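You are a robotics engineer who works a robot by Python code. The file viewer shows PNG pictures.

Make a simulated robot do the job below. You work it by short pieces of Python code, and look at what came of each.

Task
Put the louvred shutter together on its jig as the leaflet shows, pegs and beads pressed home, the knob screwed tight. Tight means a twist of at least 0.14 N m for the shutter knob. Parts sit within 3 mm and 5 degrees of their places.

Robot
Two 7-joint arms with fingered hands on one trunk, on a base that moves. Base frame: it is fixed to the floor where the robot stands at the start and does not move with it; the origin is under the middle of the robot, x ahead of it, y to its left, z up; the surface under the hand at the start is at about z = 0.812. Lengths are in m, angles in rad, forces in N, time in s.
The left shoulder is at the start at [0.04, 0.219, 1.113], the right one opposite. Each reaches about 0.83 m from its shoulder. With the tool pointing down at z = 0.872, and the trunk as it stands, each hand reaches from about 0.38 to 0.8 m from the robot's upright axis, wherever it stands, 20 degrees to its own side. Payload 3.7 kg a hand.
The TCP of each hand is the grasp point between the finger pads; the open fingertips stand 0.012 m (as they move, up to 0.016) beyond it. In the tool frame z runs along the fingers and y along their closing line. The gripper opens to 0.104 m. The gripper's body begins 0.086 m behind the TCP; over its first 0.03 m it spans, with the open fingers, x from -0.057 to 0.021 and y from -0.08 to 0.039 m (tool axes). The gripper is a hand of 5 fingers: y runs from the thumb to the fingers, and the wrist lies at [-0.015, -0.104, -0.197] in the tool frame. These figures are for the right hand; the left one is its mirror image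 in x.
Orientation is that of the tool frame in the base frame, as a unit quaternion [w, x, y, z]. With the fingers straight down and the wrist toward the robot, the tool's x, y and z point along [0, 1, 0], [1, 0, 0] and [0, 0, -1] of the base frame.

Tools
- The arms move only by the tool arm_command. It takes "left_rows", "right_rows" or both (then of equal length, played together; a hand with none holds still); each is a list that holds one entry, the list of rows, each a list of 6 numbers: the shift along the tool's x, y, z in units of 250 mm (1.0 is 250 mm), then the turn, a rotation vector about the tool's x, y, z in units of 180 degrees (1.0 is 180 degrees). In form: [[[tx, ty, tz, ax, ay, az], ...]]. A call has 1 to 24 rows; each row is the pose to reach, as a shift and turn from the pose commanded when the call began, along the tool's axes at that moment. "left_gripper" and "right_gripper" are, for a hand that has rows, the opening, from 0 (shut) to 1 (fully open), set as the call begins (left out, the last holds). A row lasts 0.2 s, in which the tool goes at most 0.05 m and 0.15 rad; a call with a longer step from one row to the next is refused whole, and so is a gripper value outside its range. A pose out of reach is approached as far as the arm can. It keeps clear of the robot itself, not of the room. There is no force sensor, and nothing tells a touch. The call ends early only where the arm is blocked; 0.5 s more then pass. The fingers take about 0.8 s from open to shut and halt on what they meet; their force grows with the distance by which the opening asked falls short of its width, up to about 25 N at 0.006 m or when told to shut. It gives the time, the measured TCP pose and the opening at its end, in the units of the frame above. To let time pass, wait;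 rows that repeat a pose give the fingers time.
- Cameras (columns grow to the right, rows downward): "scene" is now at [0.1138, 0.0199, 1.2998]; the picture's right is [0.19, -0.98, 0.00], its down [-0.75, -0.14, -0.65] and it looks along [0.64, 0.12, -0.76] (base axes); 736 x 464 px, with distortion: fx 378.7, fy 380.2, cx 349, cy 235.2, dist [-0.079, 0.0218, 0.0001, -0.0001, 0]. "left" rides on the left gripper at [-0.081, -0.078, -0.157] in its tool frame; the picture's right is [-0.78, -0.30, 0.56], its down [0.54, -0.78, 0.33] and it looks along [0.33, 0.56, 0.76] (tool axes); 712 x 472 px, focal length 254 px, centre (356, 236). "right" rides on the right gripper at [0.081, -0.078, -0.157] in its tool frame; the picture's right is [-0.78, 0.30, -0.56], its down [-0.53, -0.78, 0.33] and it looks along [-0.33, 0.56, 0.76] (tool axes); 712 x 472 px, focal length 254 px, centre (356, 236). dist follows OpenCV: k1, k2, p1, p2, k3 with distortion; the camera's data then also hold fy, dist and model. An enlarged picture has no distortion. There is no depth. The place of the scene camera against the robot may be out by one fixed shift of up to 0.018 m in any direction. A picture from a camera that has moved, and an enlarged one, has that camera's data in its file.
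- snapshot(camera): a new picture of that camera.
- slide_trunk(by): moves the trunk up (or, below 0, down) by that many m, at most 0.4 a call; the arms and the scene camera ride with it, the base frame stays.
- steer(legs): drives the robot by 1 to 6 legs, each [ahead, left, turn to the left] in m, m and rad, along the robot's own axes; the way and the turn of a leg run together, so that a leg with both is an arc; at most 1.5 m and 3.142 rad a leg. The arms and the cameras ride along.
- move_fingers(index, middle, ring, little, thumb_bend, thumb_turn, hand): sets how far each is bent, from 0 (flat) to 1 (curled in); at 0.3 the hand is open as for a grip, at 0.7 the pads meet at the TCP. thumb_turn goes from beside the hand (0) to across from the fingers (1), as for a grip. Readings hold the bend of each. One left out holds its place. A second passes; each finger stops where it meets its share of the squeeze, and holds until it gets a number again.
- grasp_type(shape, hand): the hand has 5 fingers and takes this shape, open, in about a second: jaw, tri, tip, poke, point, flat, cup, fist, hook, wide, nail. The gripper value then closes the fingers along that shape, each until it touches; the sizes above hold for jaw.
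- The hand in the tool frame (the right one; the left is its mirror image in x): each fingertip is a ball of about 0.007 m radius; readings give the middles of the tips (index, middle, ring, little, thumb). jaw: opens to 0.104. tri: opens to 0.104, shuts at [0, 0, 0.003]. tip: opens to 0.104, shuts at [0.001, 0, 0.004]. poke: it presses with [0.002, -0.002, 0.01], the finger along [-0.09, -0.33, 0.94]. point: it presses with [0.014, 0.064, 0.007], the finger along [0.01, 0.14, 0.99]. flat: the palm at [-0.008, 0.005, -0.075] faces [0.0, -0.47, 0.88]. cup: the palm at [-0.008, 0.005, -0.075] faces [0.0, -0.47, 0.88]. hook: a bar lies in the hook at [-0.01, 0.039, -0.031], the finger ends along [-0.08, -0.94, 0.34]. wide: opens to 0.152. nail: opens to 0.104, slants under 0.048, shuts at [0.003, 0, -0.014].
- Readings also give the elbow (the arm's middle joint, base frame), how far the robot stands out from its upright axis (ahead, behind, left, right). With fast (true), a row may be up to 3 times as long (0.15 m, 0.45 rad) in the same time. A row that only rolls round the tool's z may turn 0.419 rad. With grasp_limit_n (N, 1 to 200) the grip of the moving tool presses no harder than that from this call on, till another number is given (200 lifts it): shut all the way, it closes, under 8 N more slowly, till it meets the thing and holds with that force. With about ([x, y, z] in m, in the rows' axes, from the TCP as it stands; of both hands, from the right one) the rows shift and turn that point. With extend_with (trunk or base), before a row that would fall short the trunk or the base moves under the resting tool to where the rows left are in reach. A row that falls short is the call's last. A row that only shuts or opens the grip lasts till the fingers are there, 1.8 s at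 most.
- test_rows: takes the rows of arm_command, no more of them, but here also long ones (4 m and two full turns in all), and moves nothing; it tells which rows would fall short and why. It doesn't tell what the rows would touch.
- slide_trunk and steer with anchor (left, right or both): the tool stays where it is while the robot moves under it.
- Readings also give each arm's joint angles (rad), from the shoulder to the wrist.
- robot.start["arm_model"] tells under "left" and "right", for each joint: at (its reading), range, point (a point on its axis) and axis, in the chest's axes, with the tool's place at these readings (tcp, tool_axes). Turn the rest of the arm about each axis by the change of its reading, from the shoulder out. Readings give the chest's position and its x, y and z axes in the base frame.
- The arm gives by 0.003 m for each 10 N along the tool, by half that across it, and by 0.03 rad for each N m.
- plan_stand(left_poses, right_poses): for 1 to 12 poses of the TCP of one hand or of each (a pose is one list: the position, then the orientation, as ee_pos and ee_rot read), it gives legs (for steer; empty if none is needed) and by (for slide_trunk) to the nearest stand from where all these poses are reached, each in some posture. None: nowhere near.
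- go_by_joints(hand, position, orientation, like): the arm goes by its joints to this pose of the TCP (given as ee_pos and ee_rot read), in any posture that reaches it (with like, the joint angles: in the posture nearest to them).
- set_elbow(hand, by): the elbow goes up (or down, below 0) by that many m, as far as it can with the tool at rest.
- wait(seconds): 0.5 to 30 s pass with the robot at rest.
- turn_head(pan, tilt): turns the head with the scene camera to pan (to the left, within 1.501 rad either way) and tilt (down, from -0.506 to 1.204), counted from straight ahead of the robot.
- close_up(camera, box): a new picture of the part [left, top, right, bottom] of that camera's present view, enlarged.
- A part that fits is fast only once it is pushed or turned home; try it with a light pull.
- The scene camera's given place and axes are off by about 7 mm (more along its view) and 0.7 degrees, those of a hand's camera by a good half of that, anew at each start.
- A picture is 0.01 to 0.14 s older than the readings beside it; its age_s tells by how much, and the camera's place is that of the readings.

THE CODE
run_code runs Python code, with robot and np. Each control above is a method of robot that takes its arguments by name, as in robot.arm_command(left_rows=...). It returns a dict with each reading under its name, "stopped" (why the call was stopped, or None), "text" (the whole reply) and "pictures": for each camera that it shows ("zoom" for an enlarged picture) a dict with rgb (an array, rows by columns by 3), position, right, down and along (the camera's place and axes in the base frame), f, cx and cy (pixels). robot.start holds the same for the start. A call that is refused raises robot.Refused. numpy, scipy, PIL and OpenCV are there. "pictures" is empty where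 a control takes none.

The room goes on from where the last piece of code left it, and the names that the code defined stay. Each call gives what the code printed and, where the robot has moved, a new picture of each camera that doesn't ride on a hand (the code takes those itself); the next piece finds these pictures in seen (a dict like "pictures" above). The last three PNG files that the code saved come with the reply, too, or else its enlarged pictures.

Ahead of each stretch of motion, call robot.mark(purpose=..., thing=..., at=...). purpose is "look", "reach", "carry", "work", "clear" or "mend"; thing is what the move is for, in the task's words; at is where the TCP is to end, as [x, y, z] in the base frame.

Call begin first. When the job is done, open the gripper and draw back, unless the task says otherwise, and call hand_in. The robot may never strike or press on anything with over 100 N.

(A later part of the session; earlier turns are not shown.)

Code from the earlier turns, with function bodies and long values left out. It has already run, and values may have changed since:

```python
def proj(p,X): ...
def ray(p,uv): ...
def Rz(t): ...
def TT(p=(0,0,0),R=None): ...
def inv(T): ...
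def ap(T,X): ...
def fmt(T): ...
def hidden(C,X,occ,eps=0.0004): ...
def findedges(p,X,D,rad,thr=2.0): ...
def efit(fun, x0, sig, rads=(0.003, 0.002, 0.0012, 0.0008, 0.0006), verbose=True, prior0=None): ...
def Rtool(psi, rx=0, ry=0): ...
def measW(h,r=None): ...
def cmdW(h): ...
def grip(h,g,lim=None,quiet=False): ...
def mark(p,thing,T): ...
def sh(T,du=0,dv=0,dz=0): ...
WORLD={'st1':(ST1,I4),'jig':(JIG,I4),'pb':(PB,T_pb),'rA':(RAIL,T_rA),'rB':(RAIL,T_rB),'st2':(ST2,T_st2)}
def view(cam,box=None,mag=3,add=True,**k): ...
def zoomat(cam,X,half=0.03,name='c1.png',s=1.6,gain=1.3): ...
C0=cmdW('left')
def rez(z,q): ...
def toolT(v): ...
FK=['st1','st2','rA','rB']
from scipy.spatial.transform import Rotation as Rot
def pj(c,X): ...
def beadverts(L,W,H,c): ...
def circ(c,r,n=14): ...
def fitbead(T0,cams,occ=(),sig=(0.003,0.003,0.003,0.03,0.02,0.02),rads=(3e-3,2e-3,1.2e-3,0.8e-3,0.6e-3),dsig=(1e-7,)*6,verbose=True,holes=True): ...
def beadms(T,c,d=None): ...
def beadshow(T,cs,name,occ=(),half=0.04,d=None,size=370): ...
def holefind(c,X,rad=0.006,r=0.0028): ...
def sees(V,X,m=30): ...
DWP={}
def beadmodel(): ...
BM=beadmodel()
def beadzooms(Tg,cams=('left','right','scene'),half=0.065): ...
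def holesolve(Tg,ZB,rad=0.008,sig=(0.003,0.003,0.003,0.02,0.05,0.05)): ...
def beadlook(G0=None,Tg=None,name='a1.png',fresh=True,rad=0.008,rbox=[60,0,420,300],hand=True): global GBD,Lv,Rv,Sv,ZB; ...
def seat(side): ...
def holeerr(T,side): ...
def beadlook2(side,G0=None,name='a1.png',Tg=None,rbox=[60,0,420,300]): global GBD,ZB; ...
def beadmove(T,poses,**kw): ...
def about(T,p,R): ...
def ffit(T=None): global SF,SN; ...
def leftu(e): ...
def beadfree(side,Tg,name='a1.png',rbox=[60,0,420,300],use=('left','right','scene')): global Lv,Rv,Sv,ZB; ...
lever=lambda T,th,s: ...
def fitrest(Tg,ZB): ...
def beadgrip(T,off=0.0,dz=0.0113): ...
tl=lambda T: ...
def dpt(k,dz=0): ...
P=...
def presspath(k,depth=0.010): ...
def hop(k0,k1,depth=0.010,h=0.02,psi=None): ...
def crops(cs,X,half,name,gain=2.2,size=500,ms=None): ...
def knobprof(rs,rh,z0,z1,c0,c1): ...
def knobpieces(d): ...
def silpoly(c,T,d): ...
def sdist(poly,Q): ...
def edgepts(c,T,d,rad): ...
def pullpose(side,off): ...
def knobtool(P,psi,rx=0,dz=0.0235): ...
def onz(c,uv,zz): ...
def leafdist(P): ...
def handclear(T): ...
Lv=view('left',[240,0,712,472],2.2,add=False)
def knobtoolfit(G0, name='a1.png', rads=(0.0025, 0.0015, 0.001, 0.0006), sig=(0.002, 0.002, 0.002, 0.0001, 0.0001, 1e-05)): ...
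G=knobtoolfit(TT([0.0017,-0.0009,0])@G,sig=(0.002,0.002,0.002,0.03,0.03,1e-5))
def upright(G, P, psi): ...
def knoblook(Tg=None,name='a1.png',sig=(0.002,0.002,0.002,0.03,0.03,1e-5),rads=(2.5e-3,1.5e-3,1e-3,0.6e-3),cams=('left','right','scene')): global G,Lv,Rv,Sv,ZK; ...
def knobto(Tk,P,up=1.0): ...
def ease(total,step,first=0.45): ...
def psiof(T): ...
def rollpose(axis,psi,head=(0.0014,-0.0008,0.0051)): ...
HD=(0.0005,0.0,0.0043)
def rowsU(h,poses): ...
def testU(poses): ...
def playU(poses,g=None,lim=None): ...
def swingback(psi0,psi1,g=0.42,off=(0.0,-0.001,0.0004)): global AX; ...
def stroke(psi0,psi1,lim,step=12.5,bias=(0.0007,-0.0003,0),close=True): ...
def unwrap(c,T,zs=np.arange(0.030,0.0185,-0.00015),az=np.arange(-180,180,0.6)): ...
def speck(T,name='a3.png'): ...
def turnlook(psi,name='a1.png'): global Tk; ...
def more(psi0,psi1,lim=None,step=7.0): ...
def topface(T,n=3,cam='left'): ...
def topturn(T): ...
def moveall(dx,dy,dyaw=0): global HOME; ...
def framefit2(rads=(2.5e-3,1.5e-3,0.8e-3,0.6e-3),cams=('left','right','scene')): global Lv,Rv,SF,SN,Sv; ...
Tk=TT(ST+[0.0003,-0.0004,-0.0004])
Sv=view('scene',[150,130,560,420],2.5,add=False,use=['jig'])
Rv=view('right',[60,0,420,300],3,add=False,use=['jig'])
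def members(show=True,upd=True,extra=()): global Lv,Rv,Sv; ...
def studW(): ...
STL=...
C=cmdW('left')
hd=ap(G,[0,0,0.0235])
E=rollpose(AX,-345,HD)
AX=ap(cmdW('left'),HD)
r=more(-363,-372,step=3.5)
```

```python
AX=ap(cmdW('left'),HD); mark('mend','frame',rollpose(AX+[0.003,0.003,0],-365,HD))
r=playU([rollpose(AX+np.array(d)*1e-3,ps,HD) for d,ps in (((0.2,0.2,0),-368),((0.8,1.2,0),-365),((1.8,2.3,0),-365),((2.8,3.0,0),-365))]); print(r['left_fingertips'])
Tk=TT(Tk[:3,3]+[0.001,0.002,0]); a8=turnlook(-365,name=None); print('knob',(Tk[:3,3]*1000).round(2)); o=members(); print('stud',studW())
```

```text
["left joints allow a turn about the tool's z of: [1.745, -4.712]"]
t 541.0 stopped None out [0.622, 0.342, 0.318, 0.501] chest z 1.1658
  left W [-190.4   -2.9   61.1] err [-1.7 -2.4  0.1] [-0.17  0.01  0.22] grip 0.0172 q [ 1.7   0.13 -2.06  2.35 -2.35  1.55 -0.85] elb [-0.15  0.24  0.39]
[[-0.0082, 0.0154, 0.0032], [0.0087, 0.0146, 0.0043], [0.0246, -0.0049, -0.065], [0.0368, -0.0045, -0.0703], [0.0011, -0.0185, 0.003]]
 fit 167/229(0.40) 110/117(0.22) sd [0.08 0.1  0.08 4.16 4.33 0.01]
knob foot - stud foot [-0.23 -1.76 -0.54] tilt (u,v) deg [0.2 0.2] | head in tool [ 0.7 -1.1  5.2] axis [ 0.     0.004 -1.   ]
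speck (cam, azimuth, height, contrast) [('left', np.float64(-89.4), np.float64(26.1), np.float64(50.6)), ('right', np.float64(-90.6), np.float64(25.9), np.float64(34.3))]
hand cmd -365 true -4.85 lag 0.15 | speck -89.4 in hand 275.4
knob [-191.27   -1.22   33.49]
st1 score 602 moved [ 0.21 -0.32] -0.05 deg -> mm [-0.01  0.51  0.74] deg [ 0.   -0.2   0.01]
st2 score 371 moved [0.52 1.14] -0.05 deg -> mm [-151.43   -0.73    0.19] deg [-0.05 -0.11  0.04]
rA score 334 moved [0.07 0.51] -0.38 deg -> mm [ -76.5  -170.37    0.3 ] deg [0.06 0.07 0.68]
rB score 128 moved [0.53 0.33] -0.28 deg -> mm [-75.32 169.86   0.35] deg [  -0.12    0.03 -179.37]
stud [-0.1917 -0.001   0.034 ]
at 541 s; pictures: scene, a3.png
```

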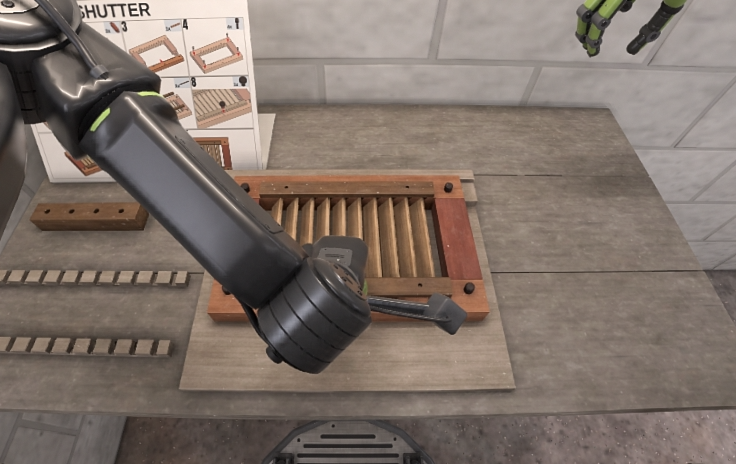

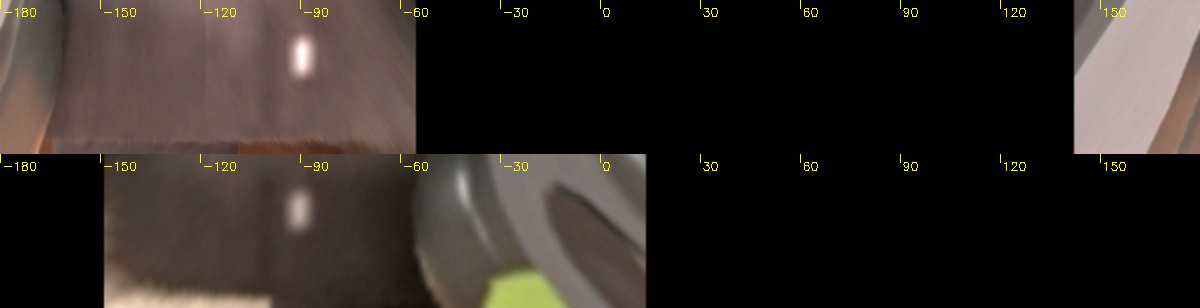

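```python
C=cmdW('left'); r=playU([sh(C,0.0004,0.0007,0),sh(C,0.0008,0.0014,0)]); print(r['left_fingertips'])
Tk=TT(Tk[:3,3]+[0.0004,0.001,0]); a8=turnlook(-365,name=None); print('knob',(Tk[:3,3]*1000).round(2)); o=members()
```

```text
["left joints allow a turn about the tool's z of: [1.745, -4.712]"]
t 541.9 stopped None out [0.623, 0.341, 0.322, 0.502] chest z 1.1658
  left W [-186.    -0.5   62. ] err [ 1.9 -1.4  1. ] [-0.19 -0.15  0.06] grip 0.0047 q [ 1.7   0.14 -2.06  2.35 -2.36  1.54 -0.86] elb [-0.15  0.25  0.38]
[[-0.0071, 0.0022, 0.0013], [0.0058, 0.0091, 0.0034], [0.0246, -0.0045, -0.0647], [0.0368, -0.0045, -0.0703], [0.0076, 0.0048, -0.0048]]
 fit 18/65(1.94) 16/25(0.89) sd [0.27 0.28 0.28 9.51 9.62 0.01]
knob foot - stud foot [-0.42  0.25 -2.41] tilt (u,v) deg [-0.  0.] | head in tool [-0.4 -6.   6.3] axis [-0.001  0.003 -1.   ]
speck (cam, azimuth, height, contrast) [('left', np.float64(-120.0), np.float64(22.6), np.float64(32.6)), ('right', np.float64(-72.6), np.float64(25.6), np.float64(9.5))]
hand cmd -365 true -5.03 lag -0.03 | speck -120.0 in hand 245.0
knob [-191.24    0.66   31.62]
st1 score 282 moved [-1.04  0.08] -0.03 deg -> mm [-1.05  0.6   0.74] deg [ 0.   -0.2  -0.02]
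st2 score 149 moved [0.41 1.45] 0.14 deg -> mm [-151.02    0.75    0.19] deg [-0.05 -0.11  0.18]
rA score 266 moved [-0.81  0.45] -0.54 deg -> mm [ -77.32 -169.92    0.3 ] deg [0.06 0.07 0.13]
rB score 105 moved [0.05 0.4 ] -0.44 deg -> mm [-75.27 170.26   0.35] deg [  -0.12    0.04 -179.81]
at 542 s; pictures: scene, a3.png
```

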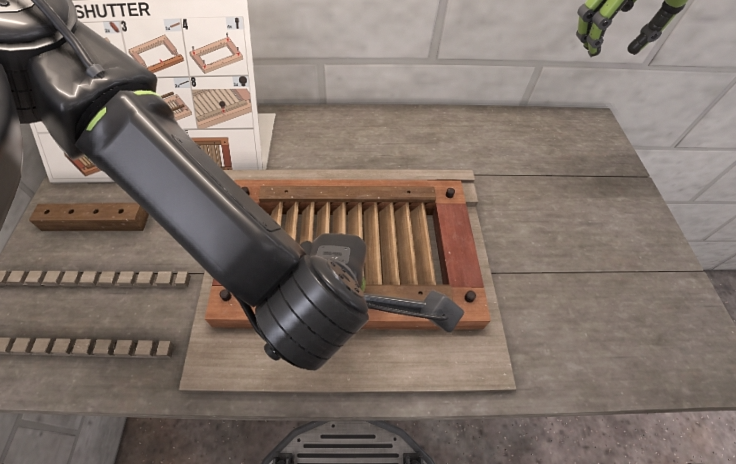

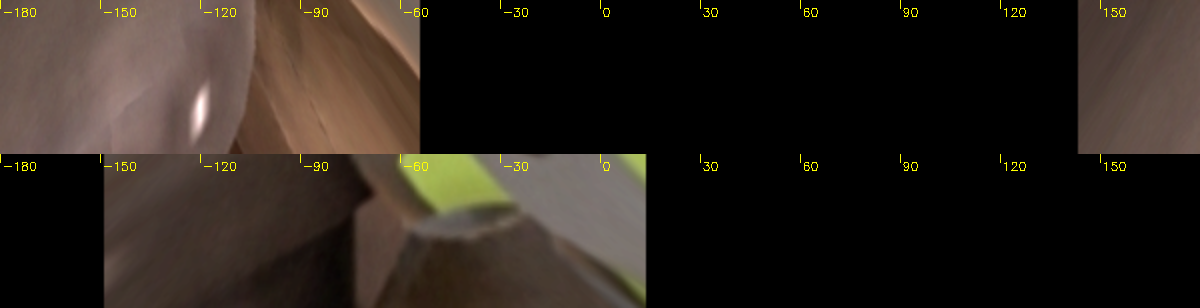

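```python
X=measW('left')[:3,3]
z=zoomat('left',X+[-0.01,0,-0.01],0.06,'a1.png',s=1.5,gain=1.6); z=zoomat('right',X+[-0.01,0,-0.01],0.05,'a2.png',s=1.5,gain=1.6); z=zoomat('scene',[-0.07,-0.06,0.03],0.2,'a3.png',s=1.9,gain=1.3); print(r['left_bend'])
```

```text
[0.72, 0.68, 1.0, 1.0, 0.7, 1.0]
at 542 s; pictures: a1.png, a2.png, a3.png
```

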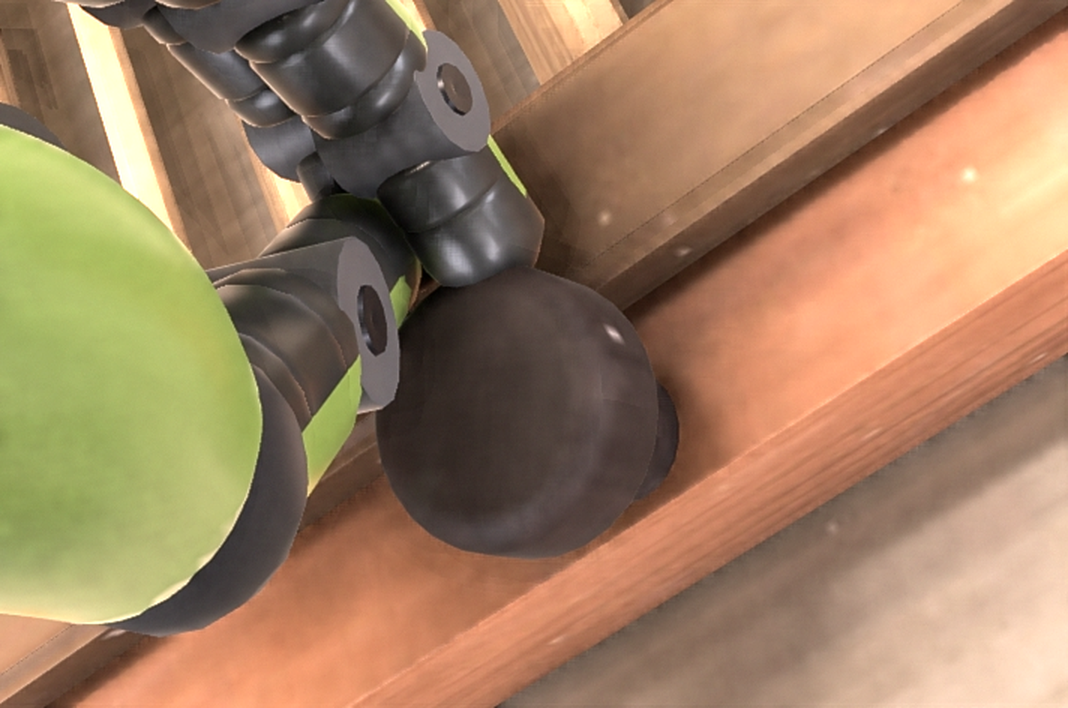

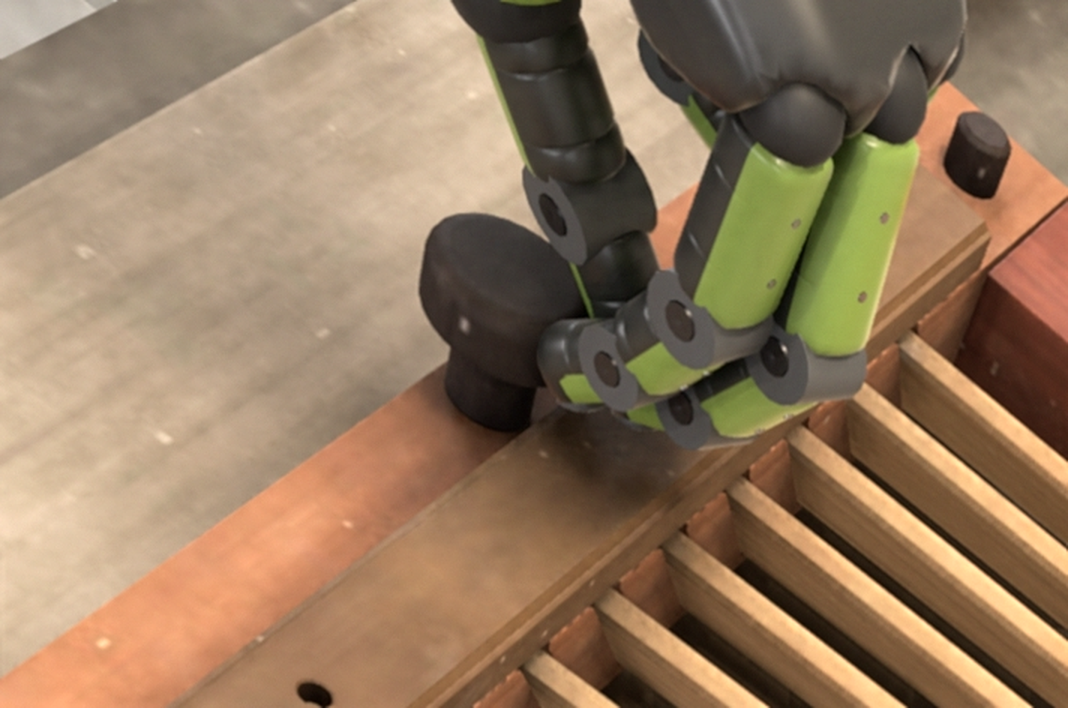

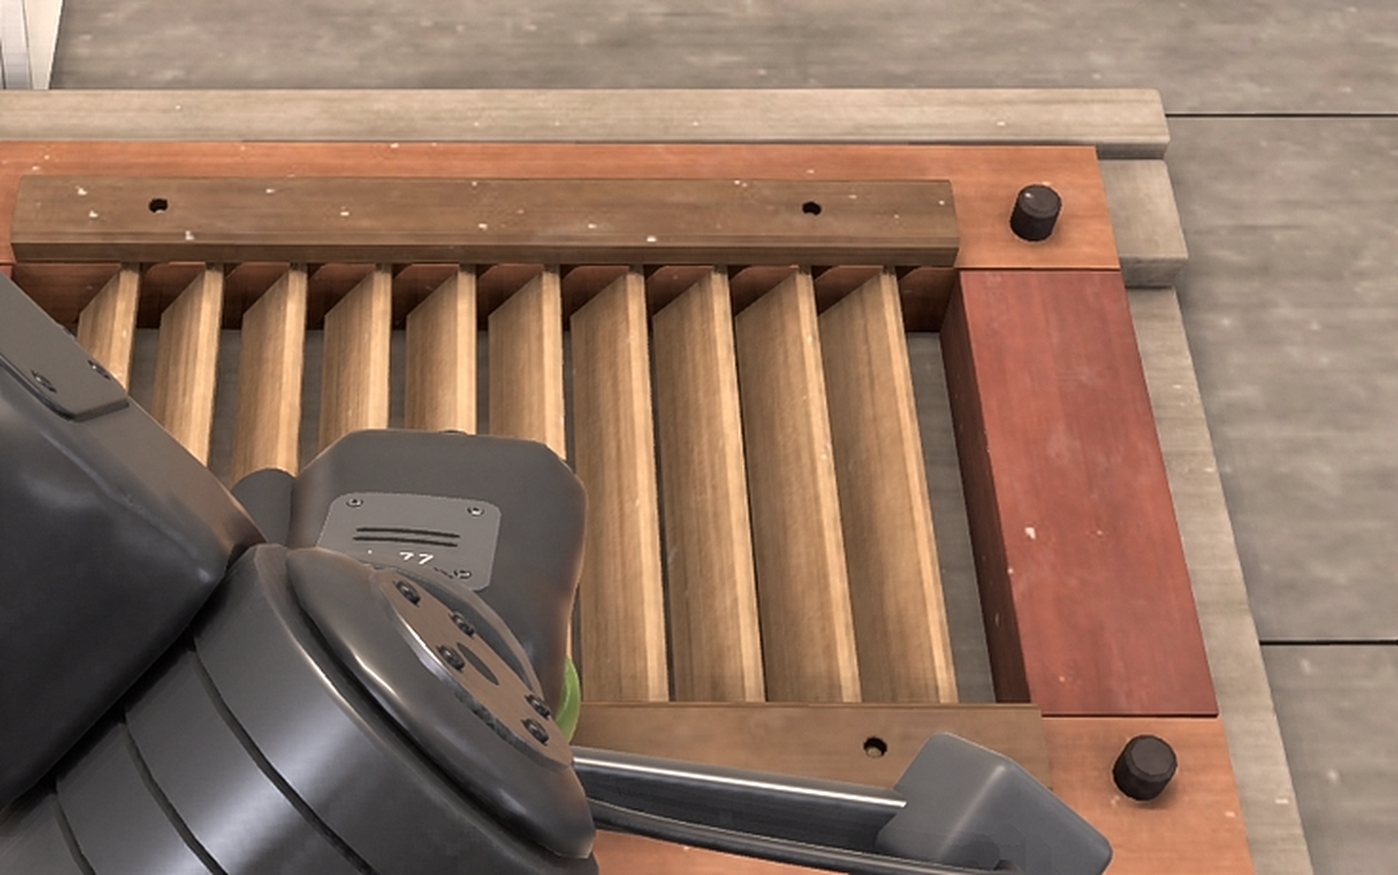

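```python
Sv=view('scene',[150,130,560,420],2.5,add=False,use=['jig'],verbose=False)
zs_=[rez(zoomat('scene',[0.002,s*0.1,0.044],0.05,None),Sv) for s in (1,-1)]+[rez(zoomat('scene',[-0.178,-0.1,0.044],0.05,None),Sv)]
HP=[]
for z,X in zip(zs_,([0.003,0.1,0.0452],[0.001,-0.1,0.0452],[-0.178,-0.1,0.0448])):
    p_=holefind(z,X,0.008); d=ray(z,p_); HP.append(z['position']+d*(X[2]-z['position'][2])/d[2]); print((HP[-1]*1000).round(1))
yaw=np.arctan2(*(HP[0]-HP[1])[[1,0]])-np.pi/2; cf=(HP[0]+HP[1])/2; print(np.degrees(yaw))
R1=Rz(yaw); T1n=TT([*(cf-R1@[0.0146,0,0])[:2],0.00074],R1@WORLD['st1'][1][:3,:3]); T2n=TT([*(HP[2]-R1@[-0.0138,-0.1003,0])[:2],0.00019],R1@Rot.from_rotvec(np.radians([-0.05,-0.11,0])).as_matrix())
rk=np.arctan2(*(T1n[:3,3]-T2n[:3,3])[[1,0]]); mid=(T1n[:3,3]+T2n[:3,3])/2
for k,Tn_ in (('st1',T1n),('st2',T2n)): WORLD[k]=(WORLD[k][0],Tn_)
WORLD['rA']=(WORLD['rA'][0],TT([*(mid+R1@[0,-0.1705,0])[:2],0.0003],Rz(rk))); WORLD['rB']=(WORLD['rB'][0],TT([*(mid+R1@[0,0.1700,0])[:2],0.00035],Rz(rk+np.pi)))
WORLD['bf']=(BM,T1n@TT([0.0146,0,0.0341],Rz(np.pi/2))); WORLD['bn']=(BM,T2n@TT([-0.0138,-0.0003,0.0343],Rz(np.pi/2)))
o=members(); print('stud',studW())
Tk=knoblook(Tg=TT(studW()+[0.0003,-0.0003,-0.0005]),cams=('left','right'),sig=(0.002,0.002,0.002,0.01,0.01,1e-5)); speck(Tk,None); print((Tk[:3,3]*1000).round(2))
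```

```text
[  5.7 100.8  45.2]
[  3.9 -99.6  45.2]
[-175.2 -100.2   44.8]
-0.5123035997525688
st1 score 645 moved [ 0.55 -0.3 ] 0.05 deg -> mm [-9.22  0.42  0.74] deg [ 0.   -0.2  -0.49]
st2 score 429 moved [-0.8   0.49] 0.06 deg -> mm [-161.28    0.47    0.19] deg [-0.05 -0.11 -0.45]
rA score 336 moved [-0.63  0.18] -0.17 deg -> mm [ -87.27 -169.97    0.3 ] deg [0.   0.   0.12]
rB score 154 moved [ 0.23 -0.13] -0.26 deg -> mm [-83.37 170.21   0.35] deg [  -0.     -0.   -179.97]
stud [-0.2015  0.0006  0.034 ]
 fit 211/255(0.62) 102/106(0.20) sd [0.07 0.1  0.08 4.1  3.75 0.01]
knob foot - stud foot [-1.17 -1.72 -0.44] tilt (u,v) deg [-0.2  0.4] | head in tool [ -1.6 -15.9   4.3] axis [ 0.005  0.    -1.   ]
speck (cam, azimuth, height, contrast) [('left', np.float64(-90.6), np.float64(25.9), np.float64(54.9)), ('right', np.float64(-91.8), np.float64(25.6), np.float64(32.5))]
[-201.2     0.27   33.59]
at 542 s; pictures: a1.png
```

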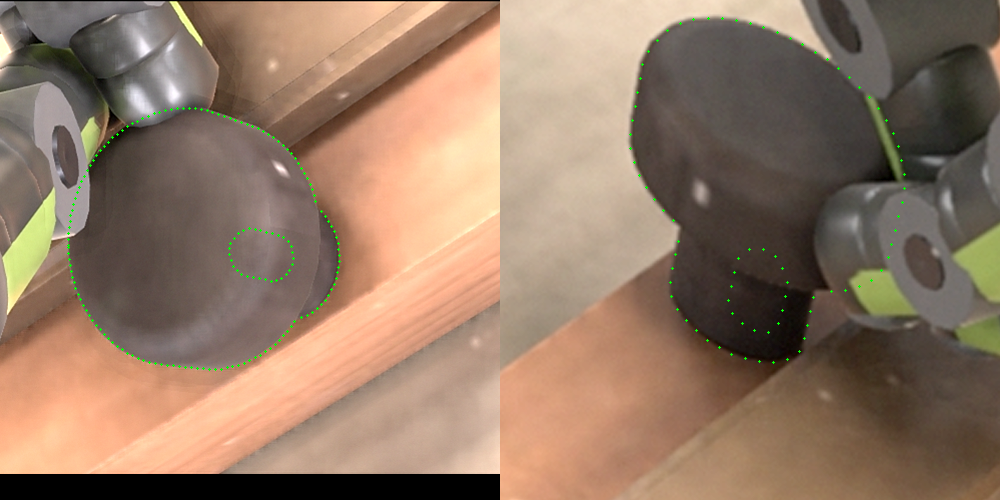

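```python
C=cmdW('left'); AX=ap(Tk,[0,0,0.0235])+np.array([0.0003,-0.0004,0.0003]); mark('mend','frame',rollpose(AX,-180,HD))
r=playU([sh(C,0.002,0.002,0.004),sh(C,0.003,0.003,0.013),sh(C,0.002,0.002,0.021)])
C=cmdW('left'); A0=ap(C,HD); p=[]
for f,dz_,ps in ((0.3,0.021,-363),(0.7,0.020,-356),(1,0.014,-343),(1,0.006,-326),(1,0.001,-306)): a=A0+(AX-A0)*f; a[2]=AX[2]+dz_; p.append(rollpose(a,ps,HD))
p+=[rollpose(AX,ps,HD) for ps in (-285,-264,-243,-222,-202,-186,-180)]
r=playU(p,g=0.42,lim=15); print(r['left_fingertips'])
Tk=knoblook(Tg=TT(Tk[:3,3]),cams=('left','right'),sig=(0.002,0.002,0.002,0.01,0.01,1e-5)); print((Tk[:3,3]*1000).round(2))
```

```text
["left joints allow a turn about the tool's z of: [1.745, -4.712]"]
t 542.9 stopped None out [0.623, 0.341, 0.329, 0.501] chest z 1.1657
  left W [-185.6    1.2   80.5] err [ 0.3 -1.8 -1.5] [-0.07  0.08 -0.1 ] grip 0.0 q [ 1.75  0.16 -2.02  2.38 -2.29  1.54 -0.89] elb [-0.14  0.25  0.4 ]
Traceback (most recent call last):
  File "code272", line 6, in <module>
    r=playU(p,g=0.42,lim=15); print(r['left_fingertips'])
  File "code247", line 6, in playU
    r=robot.arm_command(**a); LAST['r']=r; CMD['left']=T_BW@poses[-1]; print(extra(r)); status(r,('left',))
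Refused: row 3 steps farther than a row can; nothing moved
at 543 s; pictures: scene
```

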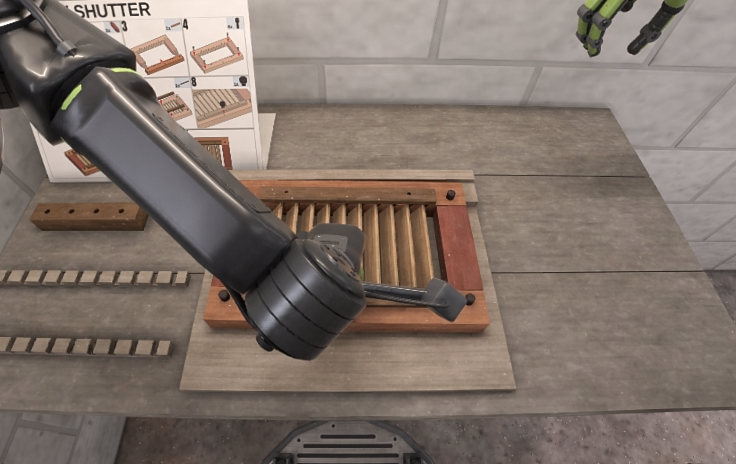

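```python
p=[]
for f,dz_,ps in ((0.3,0.021,-362),(0.7,0.020,-355),(1,0.014,-347),(1,0.006,-339),(1,0.0,-331)): a=A0+(AX-A0)*f; a[2]=AX[2]+dz_; p.append(rollpose(a,ps,HD))
p+=[rollpose(AX,ps,HD) for ps in (-315,-294,-273,-252,-231,-210,-190,-180)]
r=playU(p,g=0.42,lim=15); print(r['left_fingertips'])
Tk=knoblook(Tg=TT(Tk[:3,3]),cams=('left','right'),sig=(0.002,0.002,0.002,0.01,0.01,1e-5)); print((Tk[:3,3]*1000).round(2))
```

```text
["left joints allow a turn about the tool's z of: [5.061, -1.396]"]
t 546.0 stopped None out [0.622, 0.34, 0.327, 0.502] chest z 1.1665
  left W [-200.    -0.1   60.9] err [ 1.  -0.7 -0.8] [0.24 0.04 0.27] grip 0.0437 q [ 1.42  0.23 -1.7   1.67 -1.09  1.52  1.41] elb [-0.15  0.27  0.3 ]
[[-0.0091, 0.0286, 0.0034], [0.0088, 0.0292, 0.0042], [0.0247, -0.0073, -0.0556], [0.0378, -0.009, -0.0619], [0.0001, -0.0294, 0.0026]]
 fit 180/259(0.64) 125/128(0.27) sd [0.08 0.09 0.06 4.28 3.9  0.01]
knob foot - stud foot [-4.04  0.39 -0.4 ] tilt (u,v) deg [ 0.  -0.1] | head in tool [-1.2  3.7  5.1] axis [ 0.002  0.003 -1.   ]
[-204.07    2.38   33.63]
at 546 s; pictures: scene, a1.png
```

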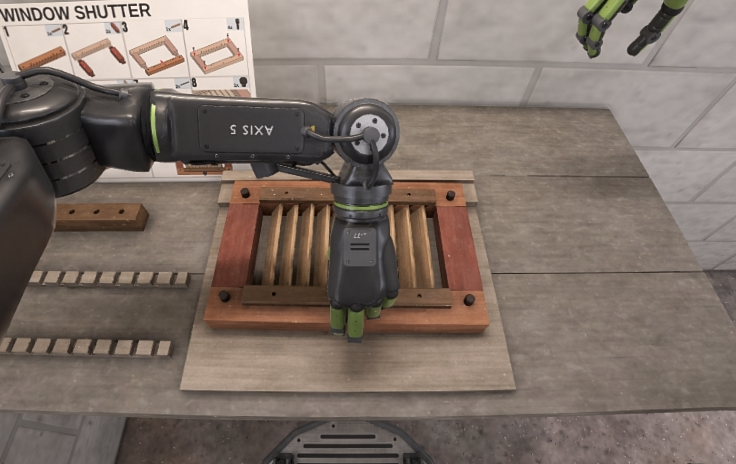

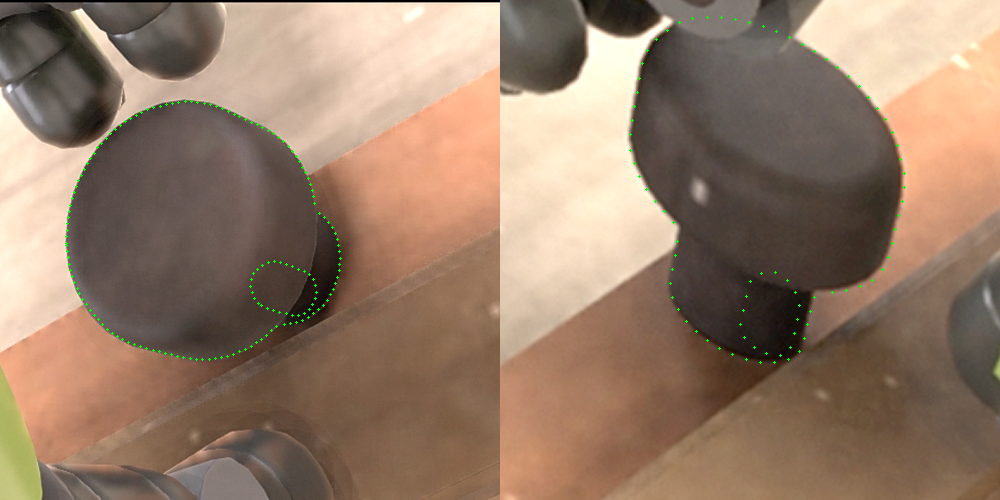

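```python
dK=Tk[:3,3]-np.array([-0.2012,0.00027,0.0336]); dK[2]=0
for k,f in (('st1',(1,0.2)),('st2',(1,1)),('rA',(1,0.6)),('rB',(1,0.6)),('bf',(1,0.2)),('bn',(1,1))): WORLD[k]=(WORLD[k][0],sh(WORLD[k][1],dK[0]*f[0],dK[1]*f[1],0))
o=members(); print('stud',studW()); speck(Tk,None)
C=cmdW('left'); off=C[:3,3]-toolT(Lv)[:3,3]; print(off)
KTG=np.array([-0.1906,0.0002]); K0=Tk[:2,3]
def notch(K,y=0.0105): return TT([K[0]+y+off[0],K[1]+off[1],C[2,3]-0.0007],Rtool(-180))
ps=[notch(K0,0.0075),notch(K0,0.0110)]+[notch(K0+(KTG-K0)*f,0.012) for f in (0.2,0.42,0.64,0.8)]
mark('mend','frame',notch(KTG,0.013)); r=playU(ps); print(r['left_fingertips'])
Tk=knoblook(Tg=TT([*(K0+(KTG-K0)*0.8),Tk[2,3]]),cams=('left','right'),sig=(0.002,0.002,0.002,0.01,0.01,1e-5)); print((Tk[:3,3]*1000).round(2)); speck(Tk,None)
```

```text
st1 score 565 moved [-0.38 -0.6 ] -0.56 deg -> mm [-12.46   0.4    0.74] deg [ 0.   -0.2  -1.05]
st2 score 560 moved [-0.18 -0.31] -0.59 deg -> mm [-164.32    2.1     0.19] deg [-0.05 -0.11 -1.04]
rA score 351 moved [-0.84 -0.36] -0.63 deg -> mm [ -90.98 -169.06    0.3 ] deg [ 0.    0.   -0.51]
rB score 290 moved [ 0.13 -0.22] -0.59 deg -> mm [-86.1  171.26   0.35] deg [  0.     0.   179.44]
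stud [-0.2046  0.0026  0.034 ]
speck (cam, azimuth, height, contrast) [('left', np.float64(-28.8), np.float64(25.6), np.float64(2.2)), ('right', np.float64(-92.4), np.float64(25.8), np.float64(33.9))]
[-0.0006 -0.0007 -0.0005]
["left joints allow a turn about the tool's z of: [4.887, -1.396]"]
t 547.6 stopped None out [0.622, 0.34, 0.324, 0.501] chest z 1.1663
  left W [-184.3   -1.    61.1] err [-2.4 -0.9  0.1] [ 0.12  0.38 -0.21] grip 0.0459 q [ 1.42  0.21 -1.69  1.59 -1.09  1.56  1.35] elb [-0.15  0.26  0.31]
[[-0.008, 0.0312, 0.0039], [0.009, 0.0299, 0.0038], [0.0247, -0.0073, -0.0556], [0.0378, -0.009, -0.0619], [0.0001, -0.0294, 0.0026]]
 fit 60/146(1.70) 48/70(0.78) sd [0.22 0.2  0.11 8.69 8.85 0.01]
knob foot - stud foot [ 7.76 -2.3  -0.76] tilt (u,v) deg [0.1 0.1] | head in tool [-1.2 11.4  4.1] axis [-0.004  0.007 -1.   ]
[-195.49    1.55   33.27]
speck (cam, azimuth, height, contrast) [('left', np.float64(-3.6), np.float64(24.1), np.float64(3.4)), ('right', np.float64(-96.6), np.float64(27.1), np.float64(31.8))]
at 548 s; pictures: scene, a1.png
```

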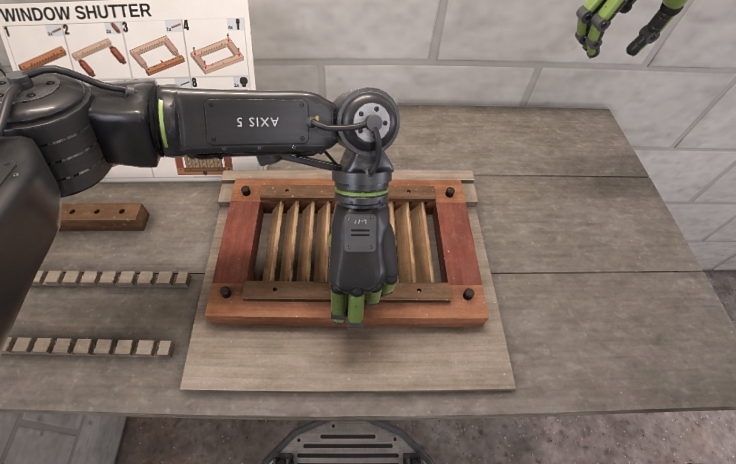

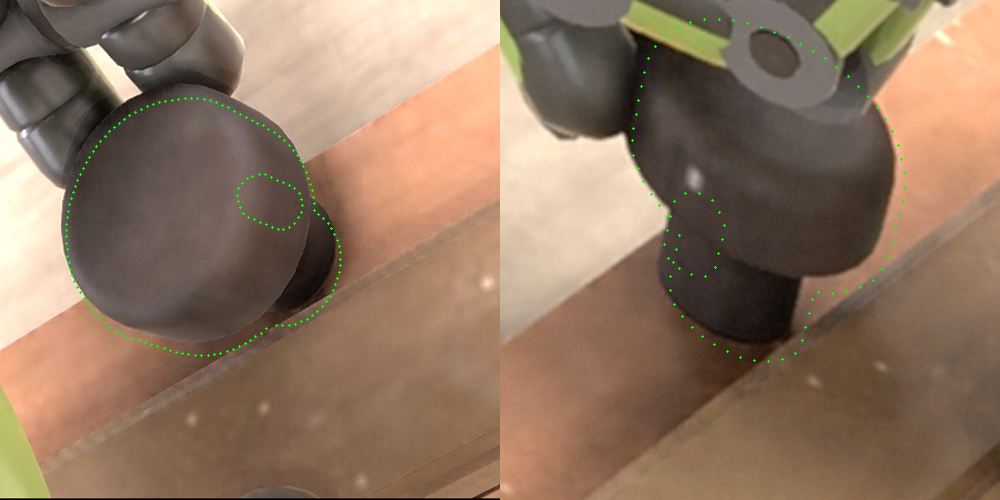

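```python
import inspect
for k in WORLD: print(k,fmt(WORLD[k][1]))
print(FK)
print('cmd',fmt(cmdW('left')),'meas',fmt(measW('left')))
Tk=knoblook(Tg=TT([-0.198,0.002,0.0336]),cams=('left','right'),sig=(0.002,0.002,0.002,0.01,0.01,1e-5))
print(np.round(Tk[:3,3]*1000,2))
```

```text
jig mm [0. 0. 0.] deg [0. 0. 0.]
pb mm [-15.24 451.24 -11.82] deg [ 0.    0.   -0.02]
rack mm [0. 0. 0.] deg [0. 0. 0.]
leaf mm [0. 0. 0.] deg [0. 0. 0.]
st1 mm [-12.46   0.4    0.74] deg [ 0.   -0.2  -1.05]
st2 mm [-164.32    2.1     0.19] deg [-0.05 -0.11 -1.04]
rA mm [ -90.98 -169.06    0.3 ] deg [ 0.    0.   -0.51]
rB mm [-86.1  171.26   0.35] deg [  0.     0.   179.44]
h5 mm [-76.69 -12.15  17.5 ] deg [34.9   0.05  0.17]
h6 mm [-76.67 -38.24  17.5 ] deg [34.9   0.05  0.17]
h7 mm [-76.64 -64.34  17.5 ] deg [34.9   0.05  0.16]
h8 mm [-76.61 -90.44  17.5 ] deg [34.9   0.05  0.16]
h9 mm [ -76.59 -116.53   17.5 ] deg [34.9   0.05  0.15]
h0 mm [-76.82 118.34  17.5 ] deg [34.9   0.06  0.2 ]
h1 mm [-76.8   92.24  17.5 ] deg [34.9   0.06  0.2 ]
h2 mm [-76.77  66.15  17.5 ] deg [34.9   0.06  0.19]
h3 mm [-76.74  40.05  17.5 ] deg [34.9   0.06  0.18]
h4 mm [-76.72  13.95  17.5 ] deg [34.9   0.06  0.18]
bf mm [ 2.01  0.13 34.89] deg [-0.15 -0.16 88.95]
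bn mm [-178.19    2.09   34.46] deg [-0.13 -0.05 88.96]
['st1', 'st2', 'rA', 'rB']
cmd mm [-181.9    -0.05   60.99] deg [ 127.28 -127.28    0.  ] meas mm [-184.33   -0.98   61.11] deg [ 126.91 -127.39   -0.56]
 fit 198/216(0.48) 74/89(0.49) sd [0.12 0.11 0.07 4.89 5.5  0.01]
knob foot - stud foot [ 6.01 -1.84 -0.01] tilt (u,v) deg [ 0.6 -0.2] | head in tool [-1.5 12.9  3.4] axis [ 0.002 -0.003 -1.   ]
[-197.24    2.01   34.01]
at 548 s; pictures: a1.png
```

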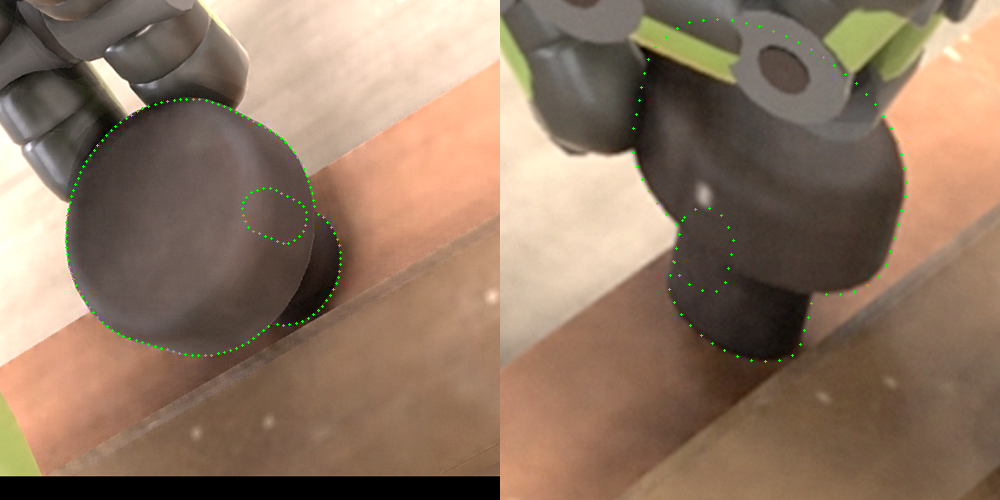

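```python
d=np.array([Tk[0,3]+0.20407,Tk[1,3]-0.00238,0]); print(d)
for k in ('st1','st2','rA','rB','bf','bn'): WORLD[k]=(WORLD[k][0],TT(d)@WORLD[k][1])
o=members(); o=members()
Sv['rgb'].shape
from PIL import Image
Image.fromarray(Sv['rgb']).save('s1.png'); Image.fromarray(Rv['rgb']).save('s2.png')
print(off, KTG, K0)
```

```text
[ 0.0068 -0.0004  0.    ]
st1 score 554 moved [-1.03  0.04] 0.41 deg -> mm [-6.67 -0.04  0.74] deg [ 0.   -0.2  -0.64]
st2 score 438 moved [-0.05  0.16] 0.38 deg -> mm [-157.54    2.      0.19] deg [-0.05 -0.11 -0.66]
rA score 332 moved [0.38 0.16] -0.08 deg -> mm [ -83.78 -169.27    0.3 ] deg [ 0.    0.   -0.58]
rB score 292 moved [-0.91  0.25] -0.09 deg -> mm [-80.19 171.14   0.35] deg [  0.     0.   179.36]
st1 score 628 moved [-0.01  0.03] 0.01 deg -> mm [-6.68 -0.02  0.74] deg [ 0.   -0.2  -0.63]
st2 score 435 moved [ 0.02 -0.08] 0.01 deg -> mm [-157.52    1.92    0.19] deg [-0.05 -0.11 -0.65]
rA score 331 moved [ 0. -0.] 0.00 deg -> mm [ -83.77 -169.27    0.3 ] deg [ 0.    0.   -0.58]
rB score 298 moved [ 0.04 -0.  ] -0.00 deg -> mm [-80.15 171.13   0.35] deg [  0.     0.   179.35]
[-0.0006 -0.0007 -0.0005] [-0.1906  0.0002] [-0.2041  0.0024]
at 548 s; pictures: s1.png, s2.png
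```

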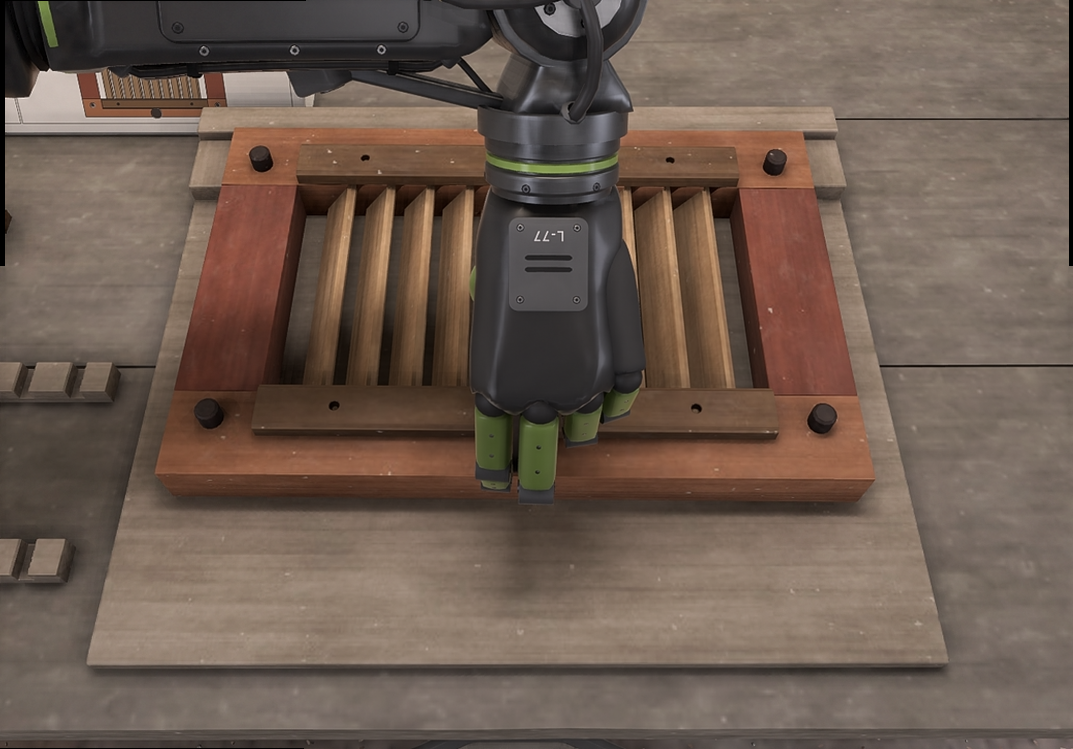

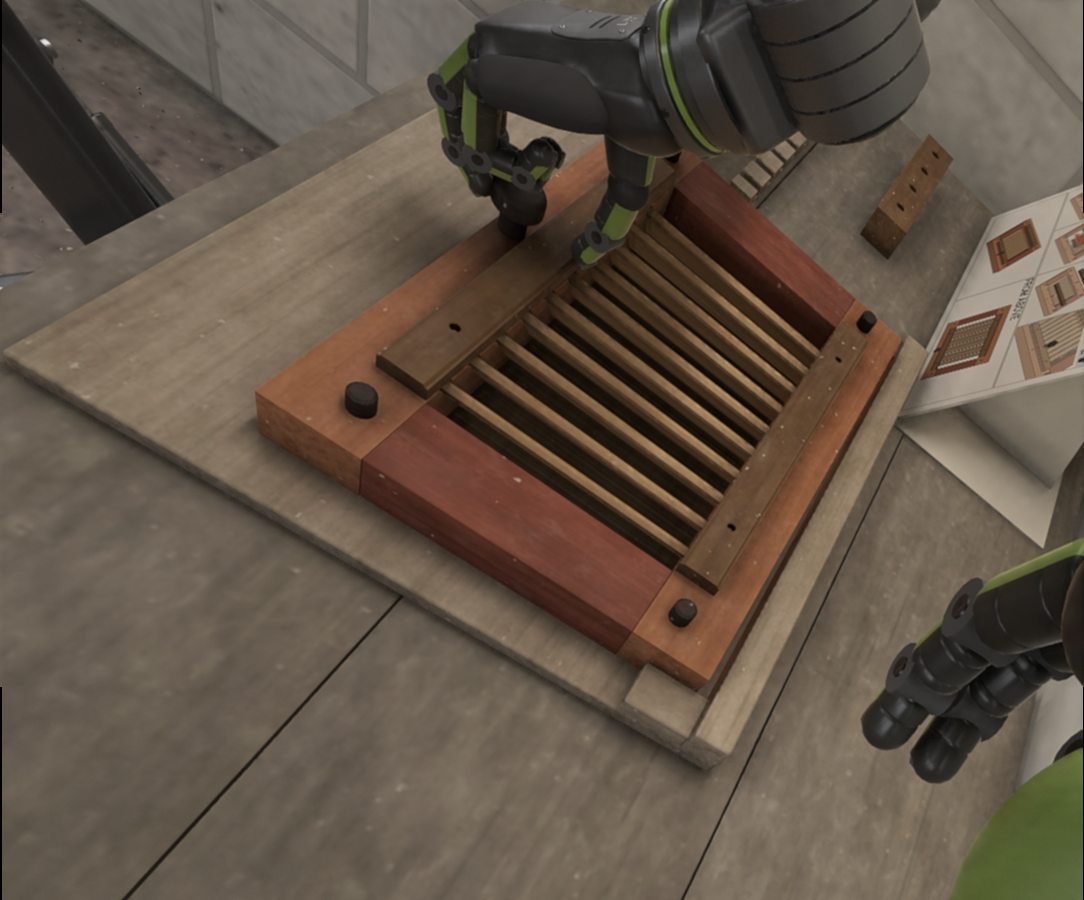

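```python
C0=cmdW('left'); P=[sh(C0,[0.003,-0.0007,0]),sh(C0,[0.006,-0.0014,0])]
mark('mend','shutter frame back to the fence',P[-1])
playU(P)
Kprev=Tk[:3,3].copy()
Tk=knoblook(cams=('left','right'),sig=(0.002,0.002,0.002,0.01,0.01,1e-5))
print(np.round(Tk[:3,3]*1000,2))
```

```text
Traceback (most recent call last):
  File "code278", line 1, in <module>
    C0=cmdW('left'); P=[sh(C0,[0.003,-0.0007,0]),sh(C0,[0.006,-0.0014,0])]
                        ~~^^^^^^^^^^^^^^^^^^^^^^
ValueError: setting an array element with a sequence. The requested array would exceed the maximum number of dimension of 1.
at 548 s; pictures: none, as the robot has not moved
```

```python
C0=cmdW('left'); P=[TT([0.003,-0.0007,0])@C0,TT([0.006,-0.0014,0])@C0]
print(fmt(P[0]),fmt(P[1]))
assert np.allclose(P[1][:3,:3],C0[:3,:3]) and abs(P[1][0,3]-C0[0,3]-0.006)<1e-9 and abs(P[1][2,3]-C0[2,3])<1e-9
mark('mend','shutter frame back to the fence',P[-1])
playU(P)
Kprev=Tk[:3,3].copy()
Tk=knoblook(cams=('left','right'),sig=(0.002,0.002,0.002,0.01,0.01,1e-5))
print(np.round(Tk[:3,3]*1000,2))
```

```text
mm [-178.9    -0.75   60.99] deg [ 127.28 -127.28    0.  ] mm [-175.9    -1.45   60.99] deg [ 127.28 -127.28    0.  ]
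["left joints allow a turn about the tool's z of: [4.887, -1.396]"]
t 548.4 stopped None out [0.622, 0.341, 0.322, 0.501] chest z 1.1663
  left W [-178.8   -1.7   61. ] err [-2.8 -0.3  0. ] [ 0.05  0.47 -0.05] grip 0.043 q [ 1.42  0.2  -1.69  1.56 -1.08  1.57  1.33] elb [-0.15  0.27  0.31]
 fit 200/219(0.46) 69/86(0.37) sd [0.12 0.1  0.07 4.66 5.45 0.01]
knob foot - stud foot [ 7.06 -1.5   0.05] tilt (u,v) deg [ 1.  -0.3] | head in tool [-1.9 10.9  3.6] axis [ 0.002 -0.008 -1.   ]
[-190.43    0.51   34.08]
at 548 s; pictures: scene, a1.png
```

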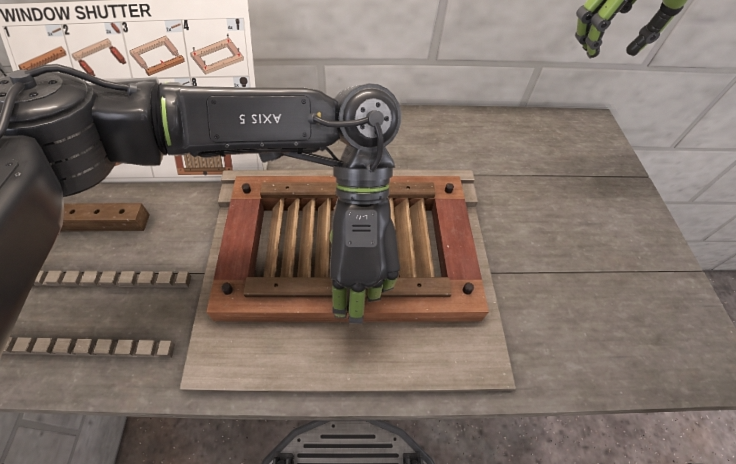

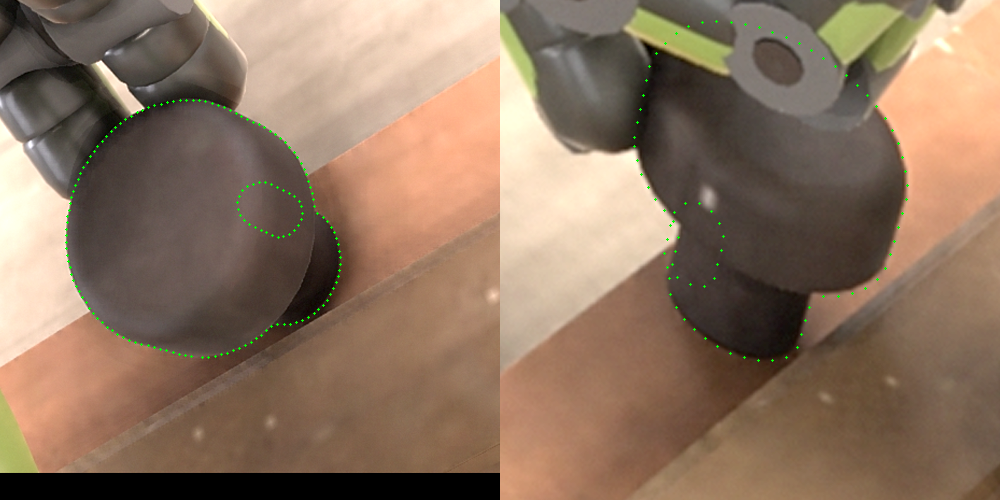

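```python
d=np.r_[Tk[:2,3]-Kprev[:2],0]; print(d)
save_={k:WORLD[k] for k in WORLD}
for k in ('st1','st2','rA','rB','bf','bn'): WORLD[k]=(WORLD[k][0],TT([d[0]-0.0005,d[1]*0.5,0])@WORLD[k][1])
o=members(); o=members()
Image.fromarray(Sv['rgb']).save('s1.png'); Image.fromarray(Rv['rgb']).save('s2.png')
```

```text
[ 0.0068 -0.0015  0.    ]
st1 score 513 moved [0.47 0.57] 0.55 deg -> mm [ 0.1  -0.36  0.74] deg [ 0.   -0.2  -0.08]
st2 score 464 moved [ 0.42 -0.63] 0.53 deg -> mm [-150.79    0.7     0.19] deg [-0.05 -0.11 -0.12]
rA score 293 moved [1.55 0.1 ] 0.54 deg -> mm [ -75.91 -169.92    0.3 ] deg [ 0.    0.   -0.05]
rB score 284 moved [-0.78  0.11] 0.43 deg -> mm [-74.62 170.49   0.35] deg [  0.     0.   179.78]
st1 score 523 moved [0.01 0.01] -0.00 deg -> mm [ 0.12 -0.35  0.74] deg [ 0.   -0.2  -0.08]
st2 score 463 moved [0.01 0.04] 0.02 deg -> mm [-150.78    0.75    0.19] deg [-0.05 -0.11 -0.1 ]
rA score 327 moved [0.61 0.01] -0.03 deg -> mm [ -75.3  -169.91    0.3 ] deg [ 0.    0.   -0.07]
rB score 284 moved [-0.05 -0.  ] 0.00 deg -> mm [-74.66 170.49   0.35] deg [  0.     0.   179.78]
at 548 s; pictures: s1.png, s2.png
```

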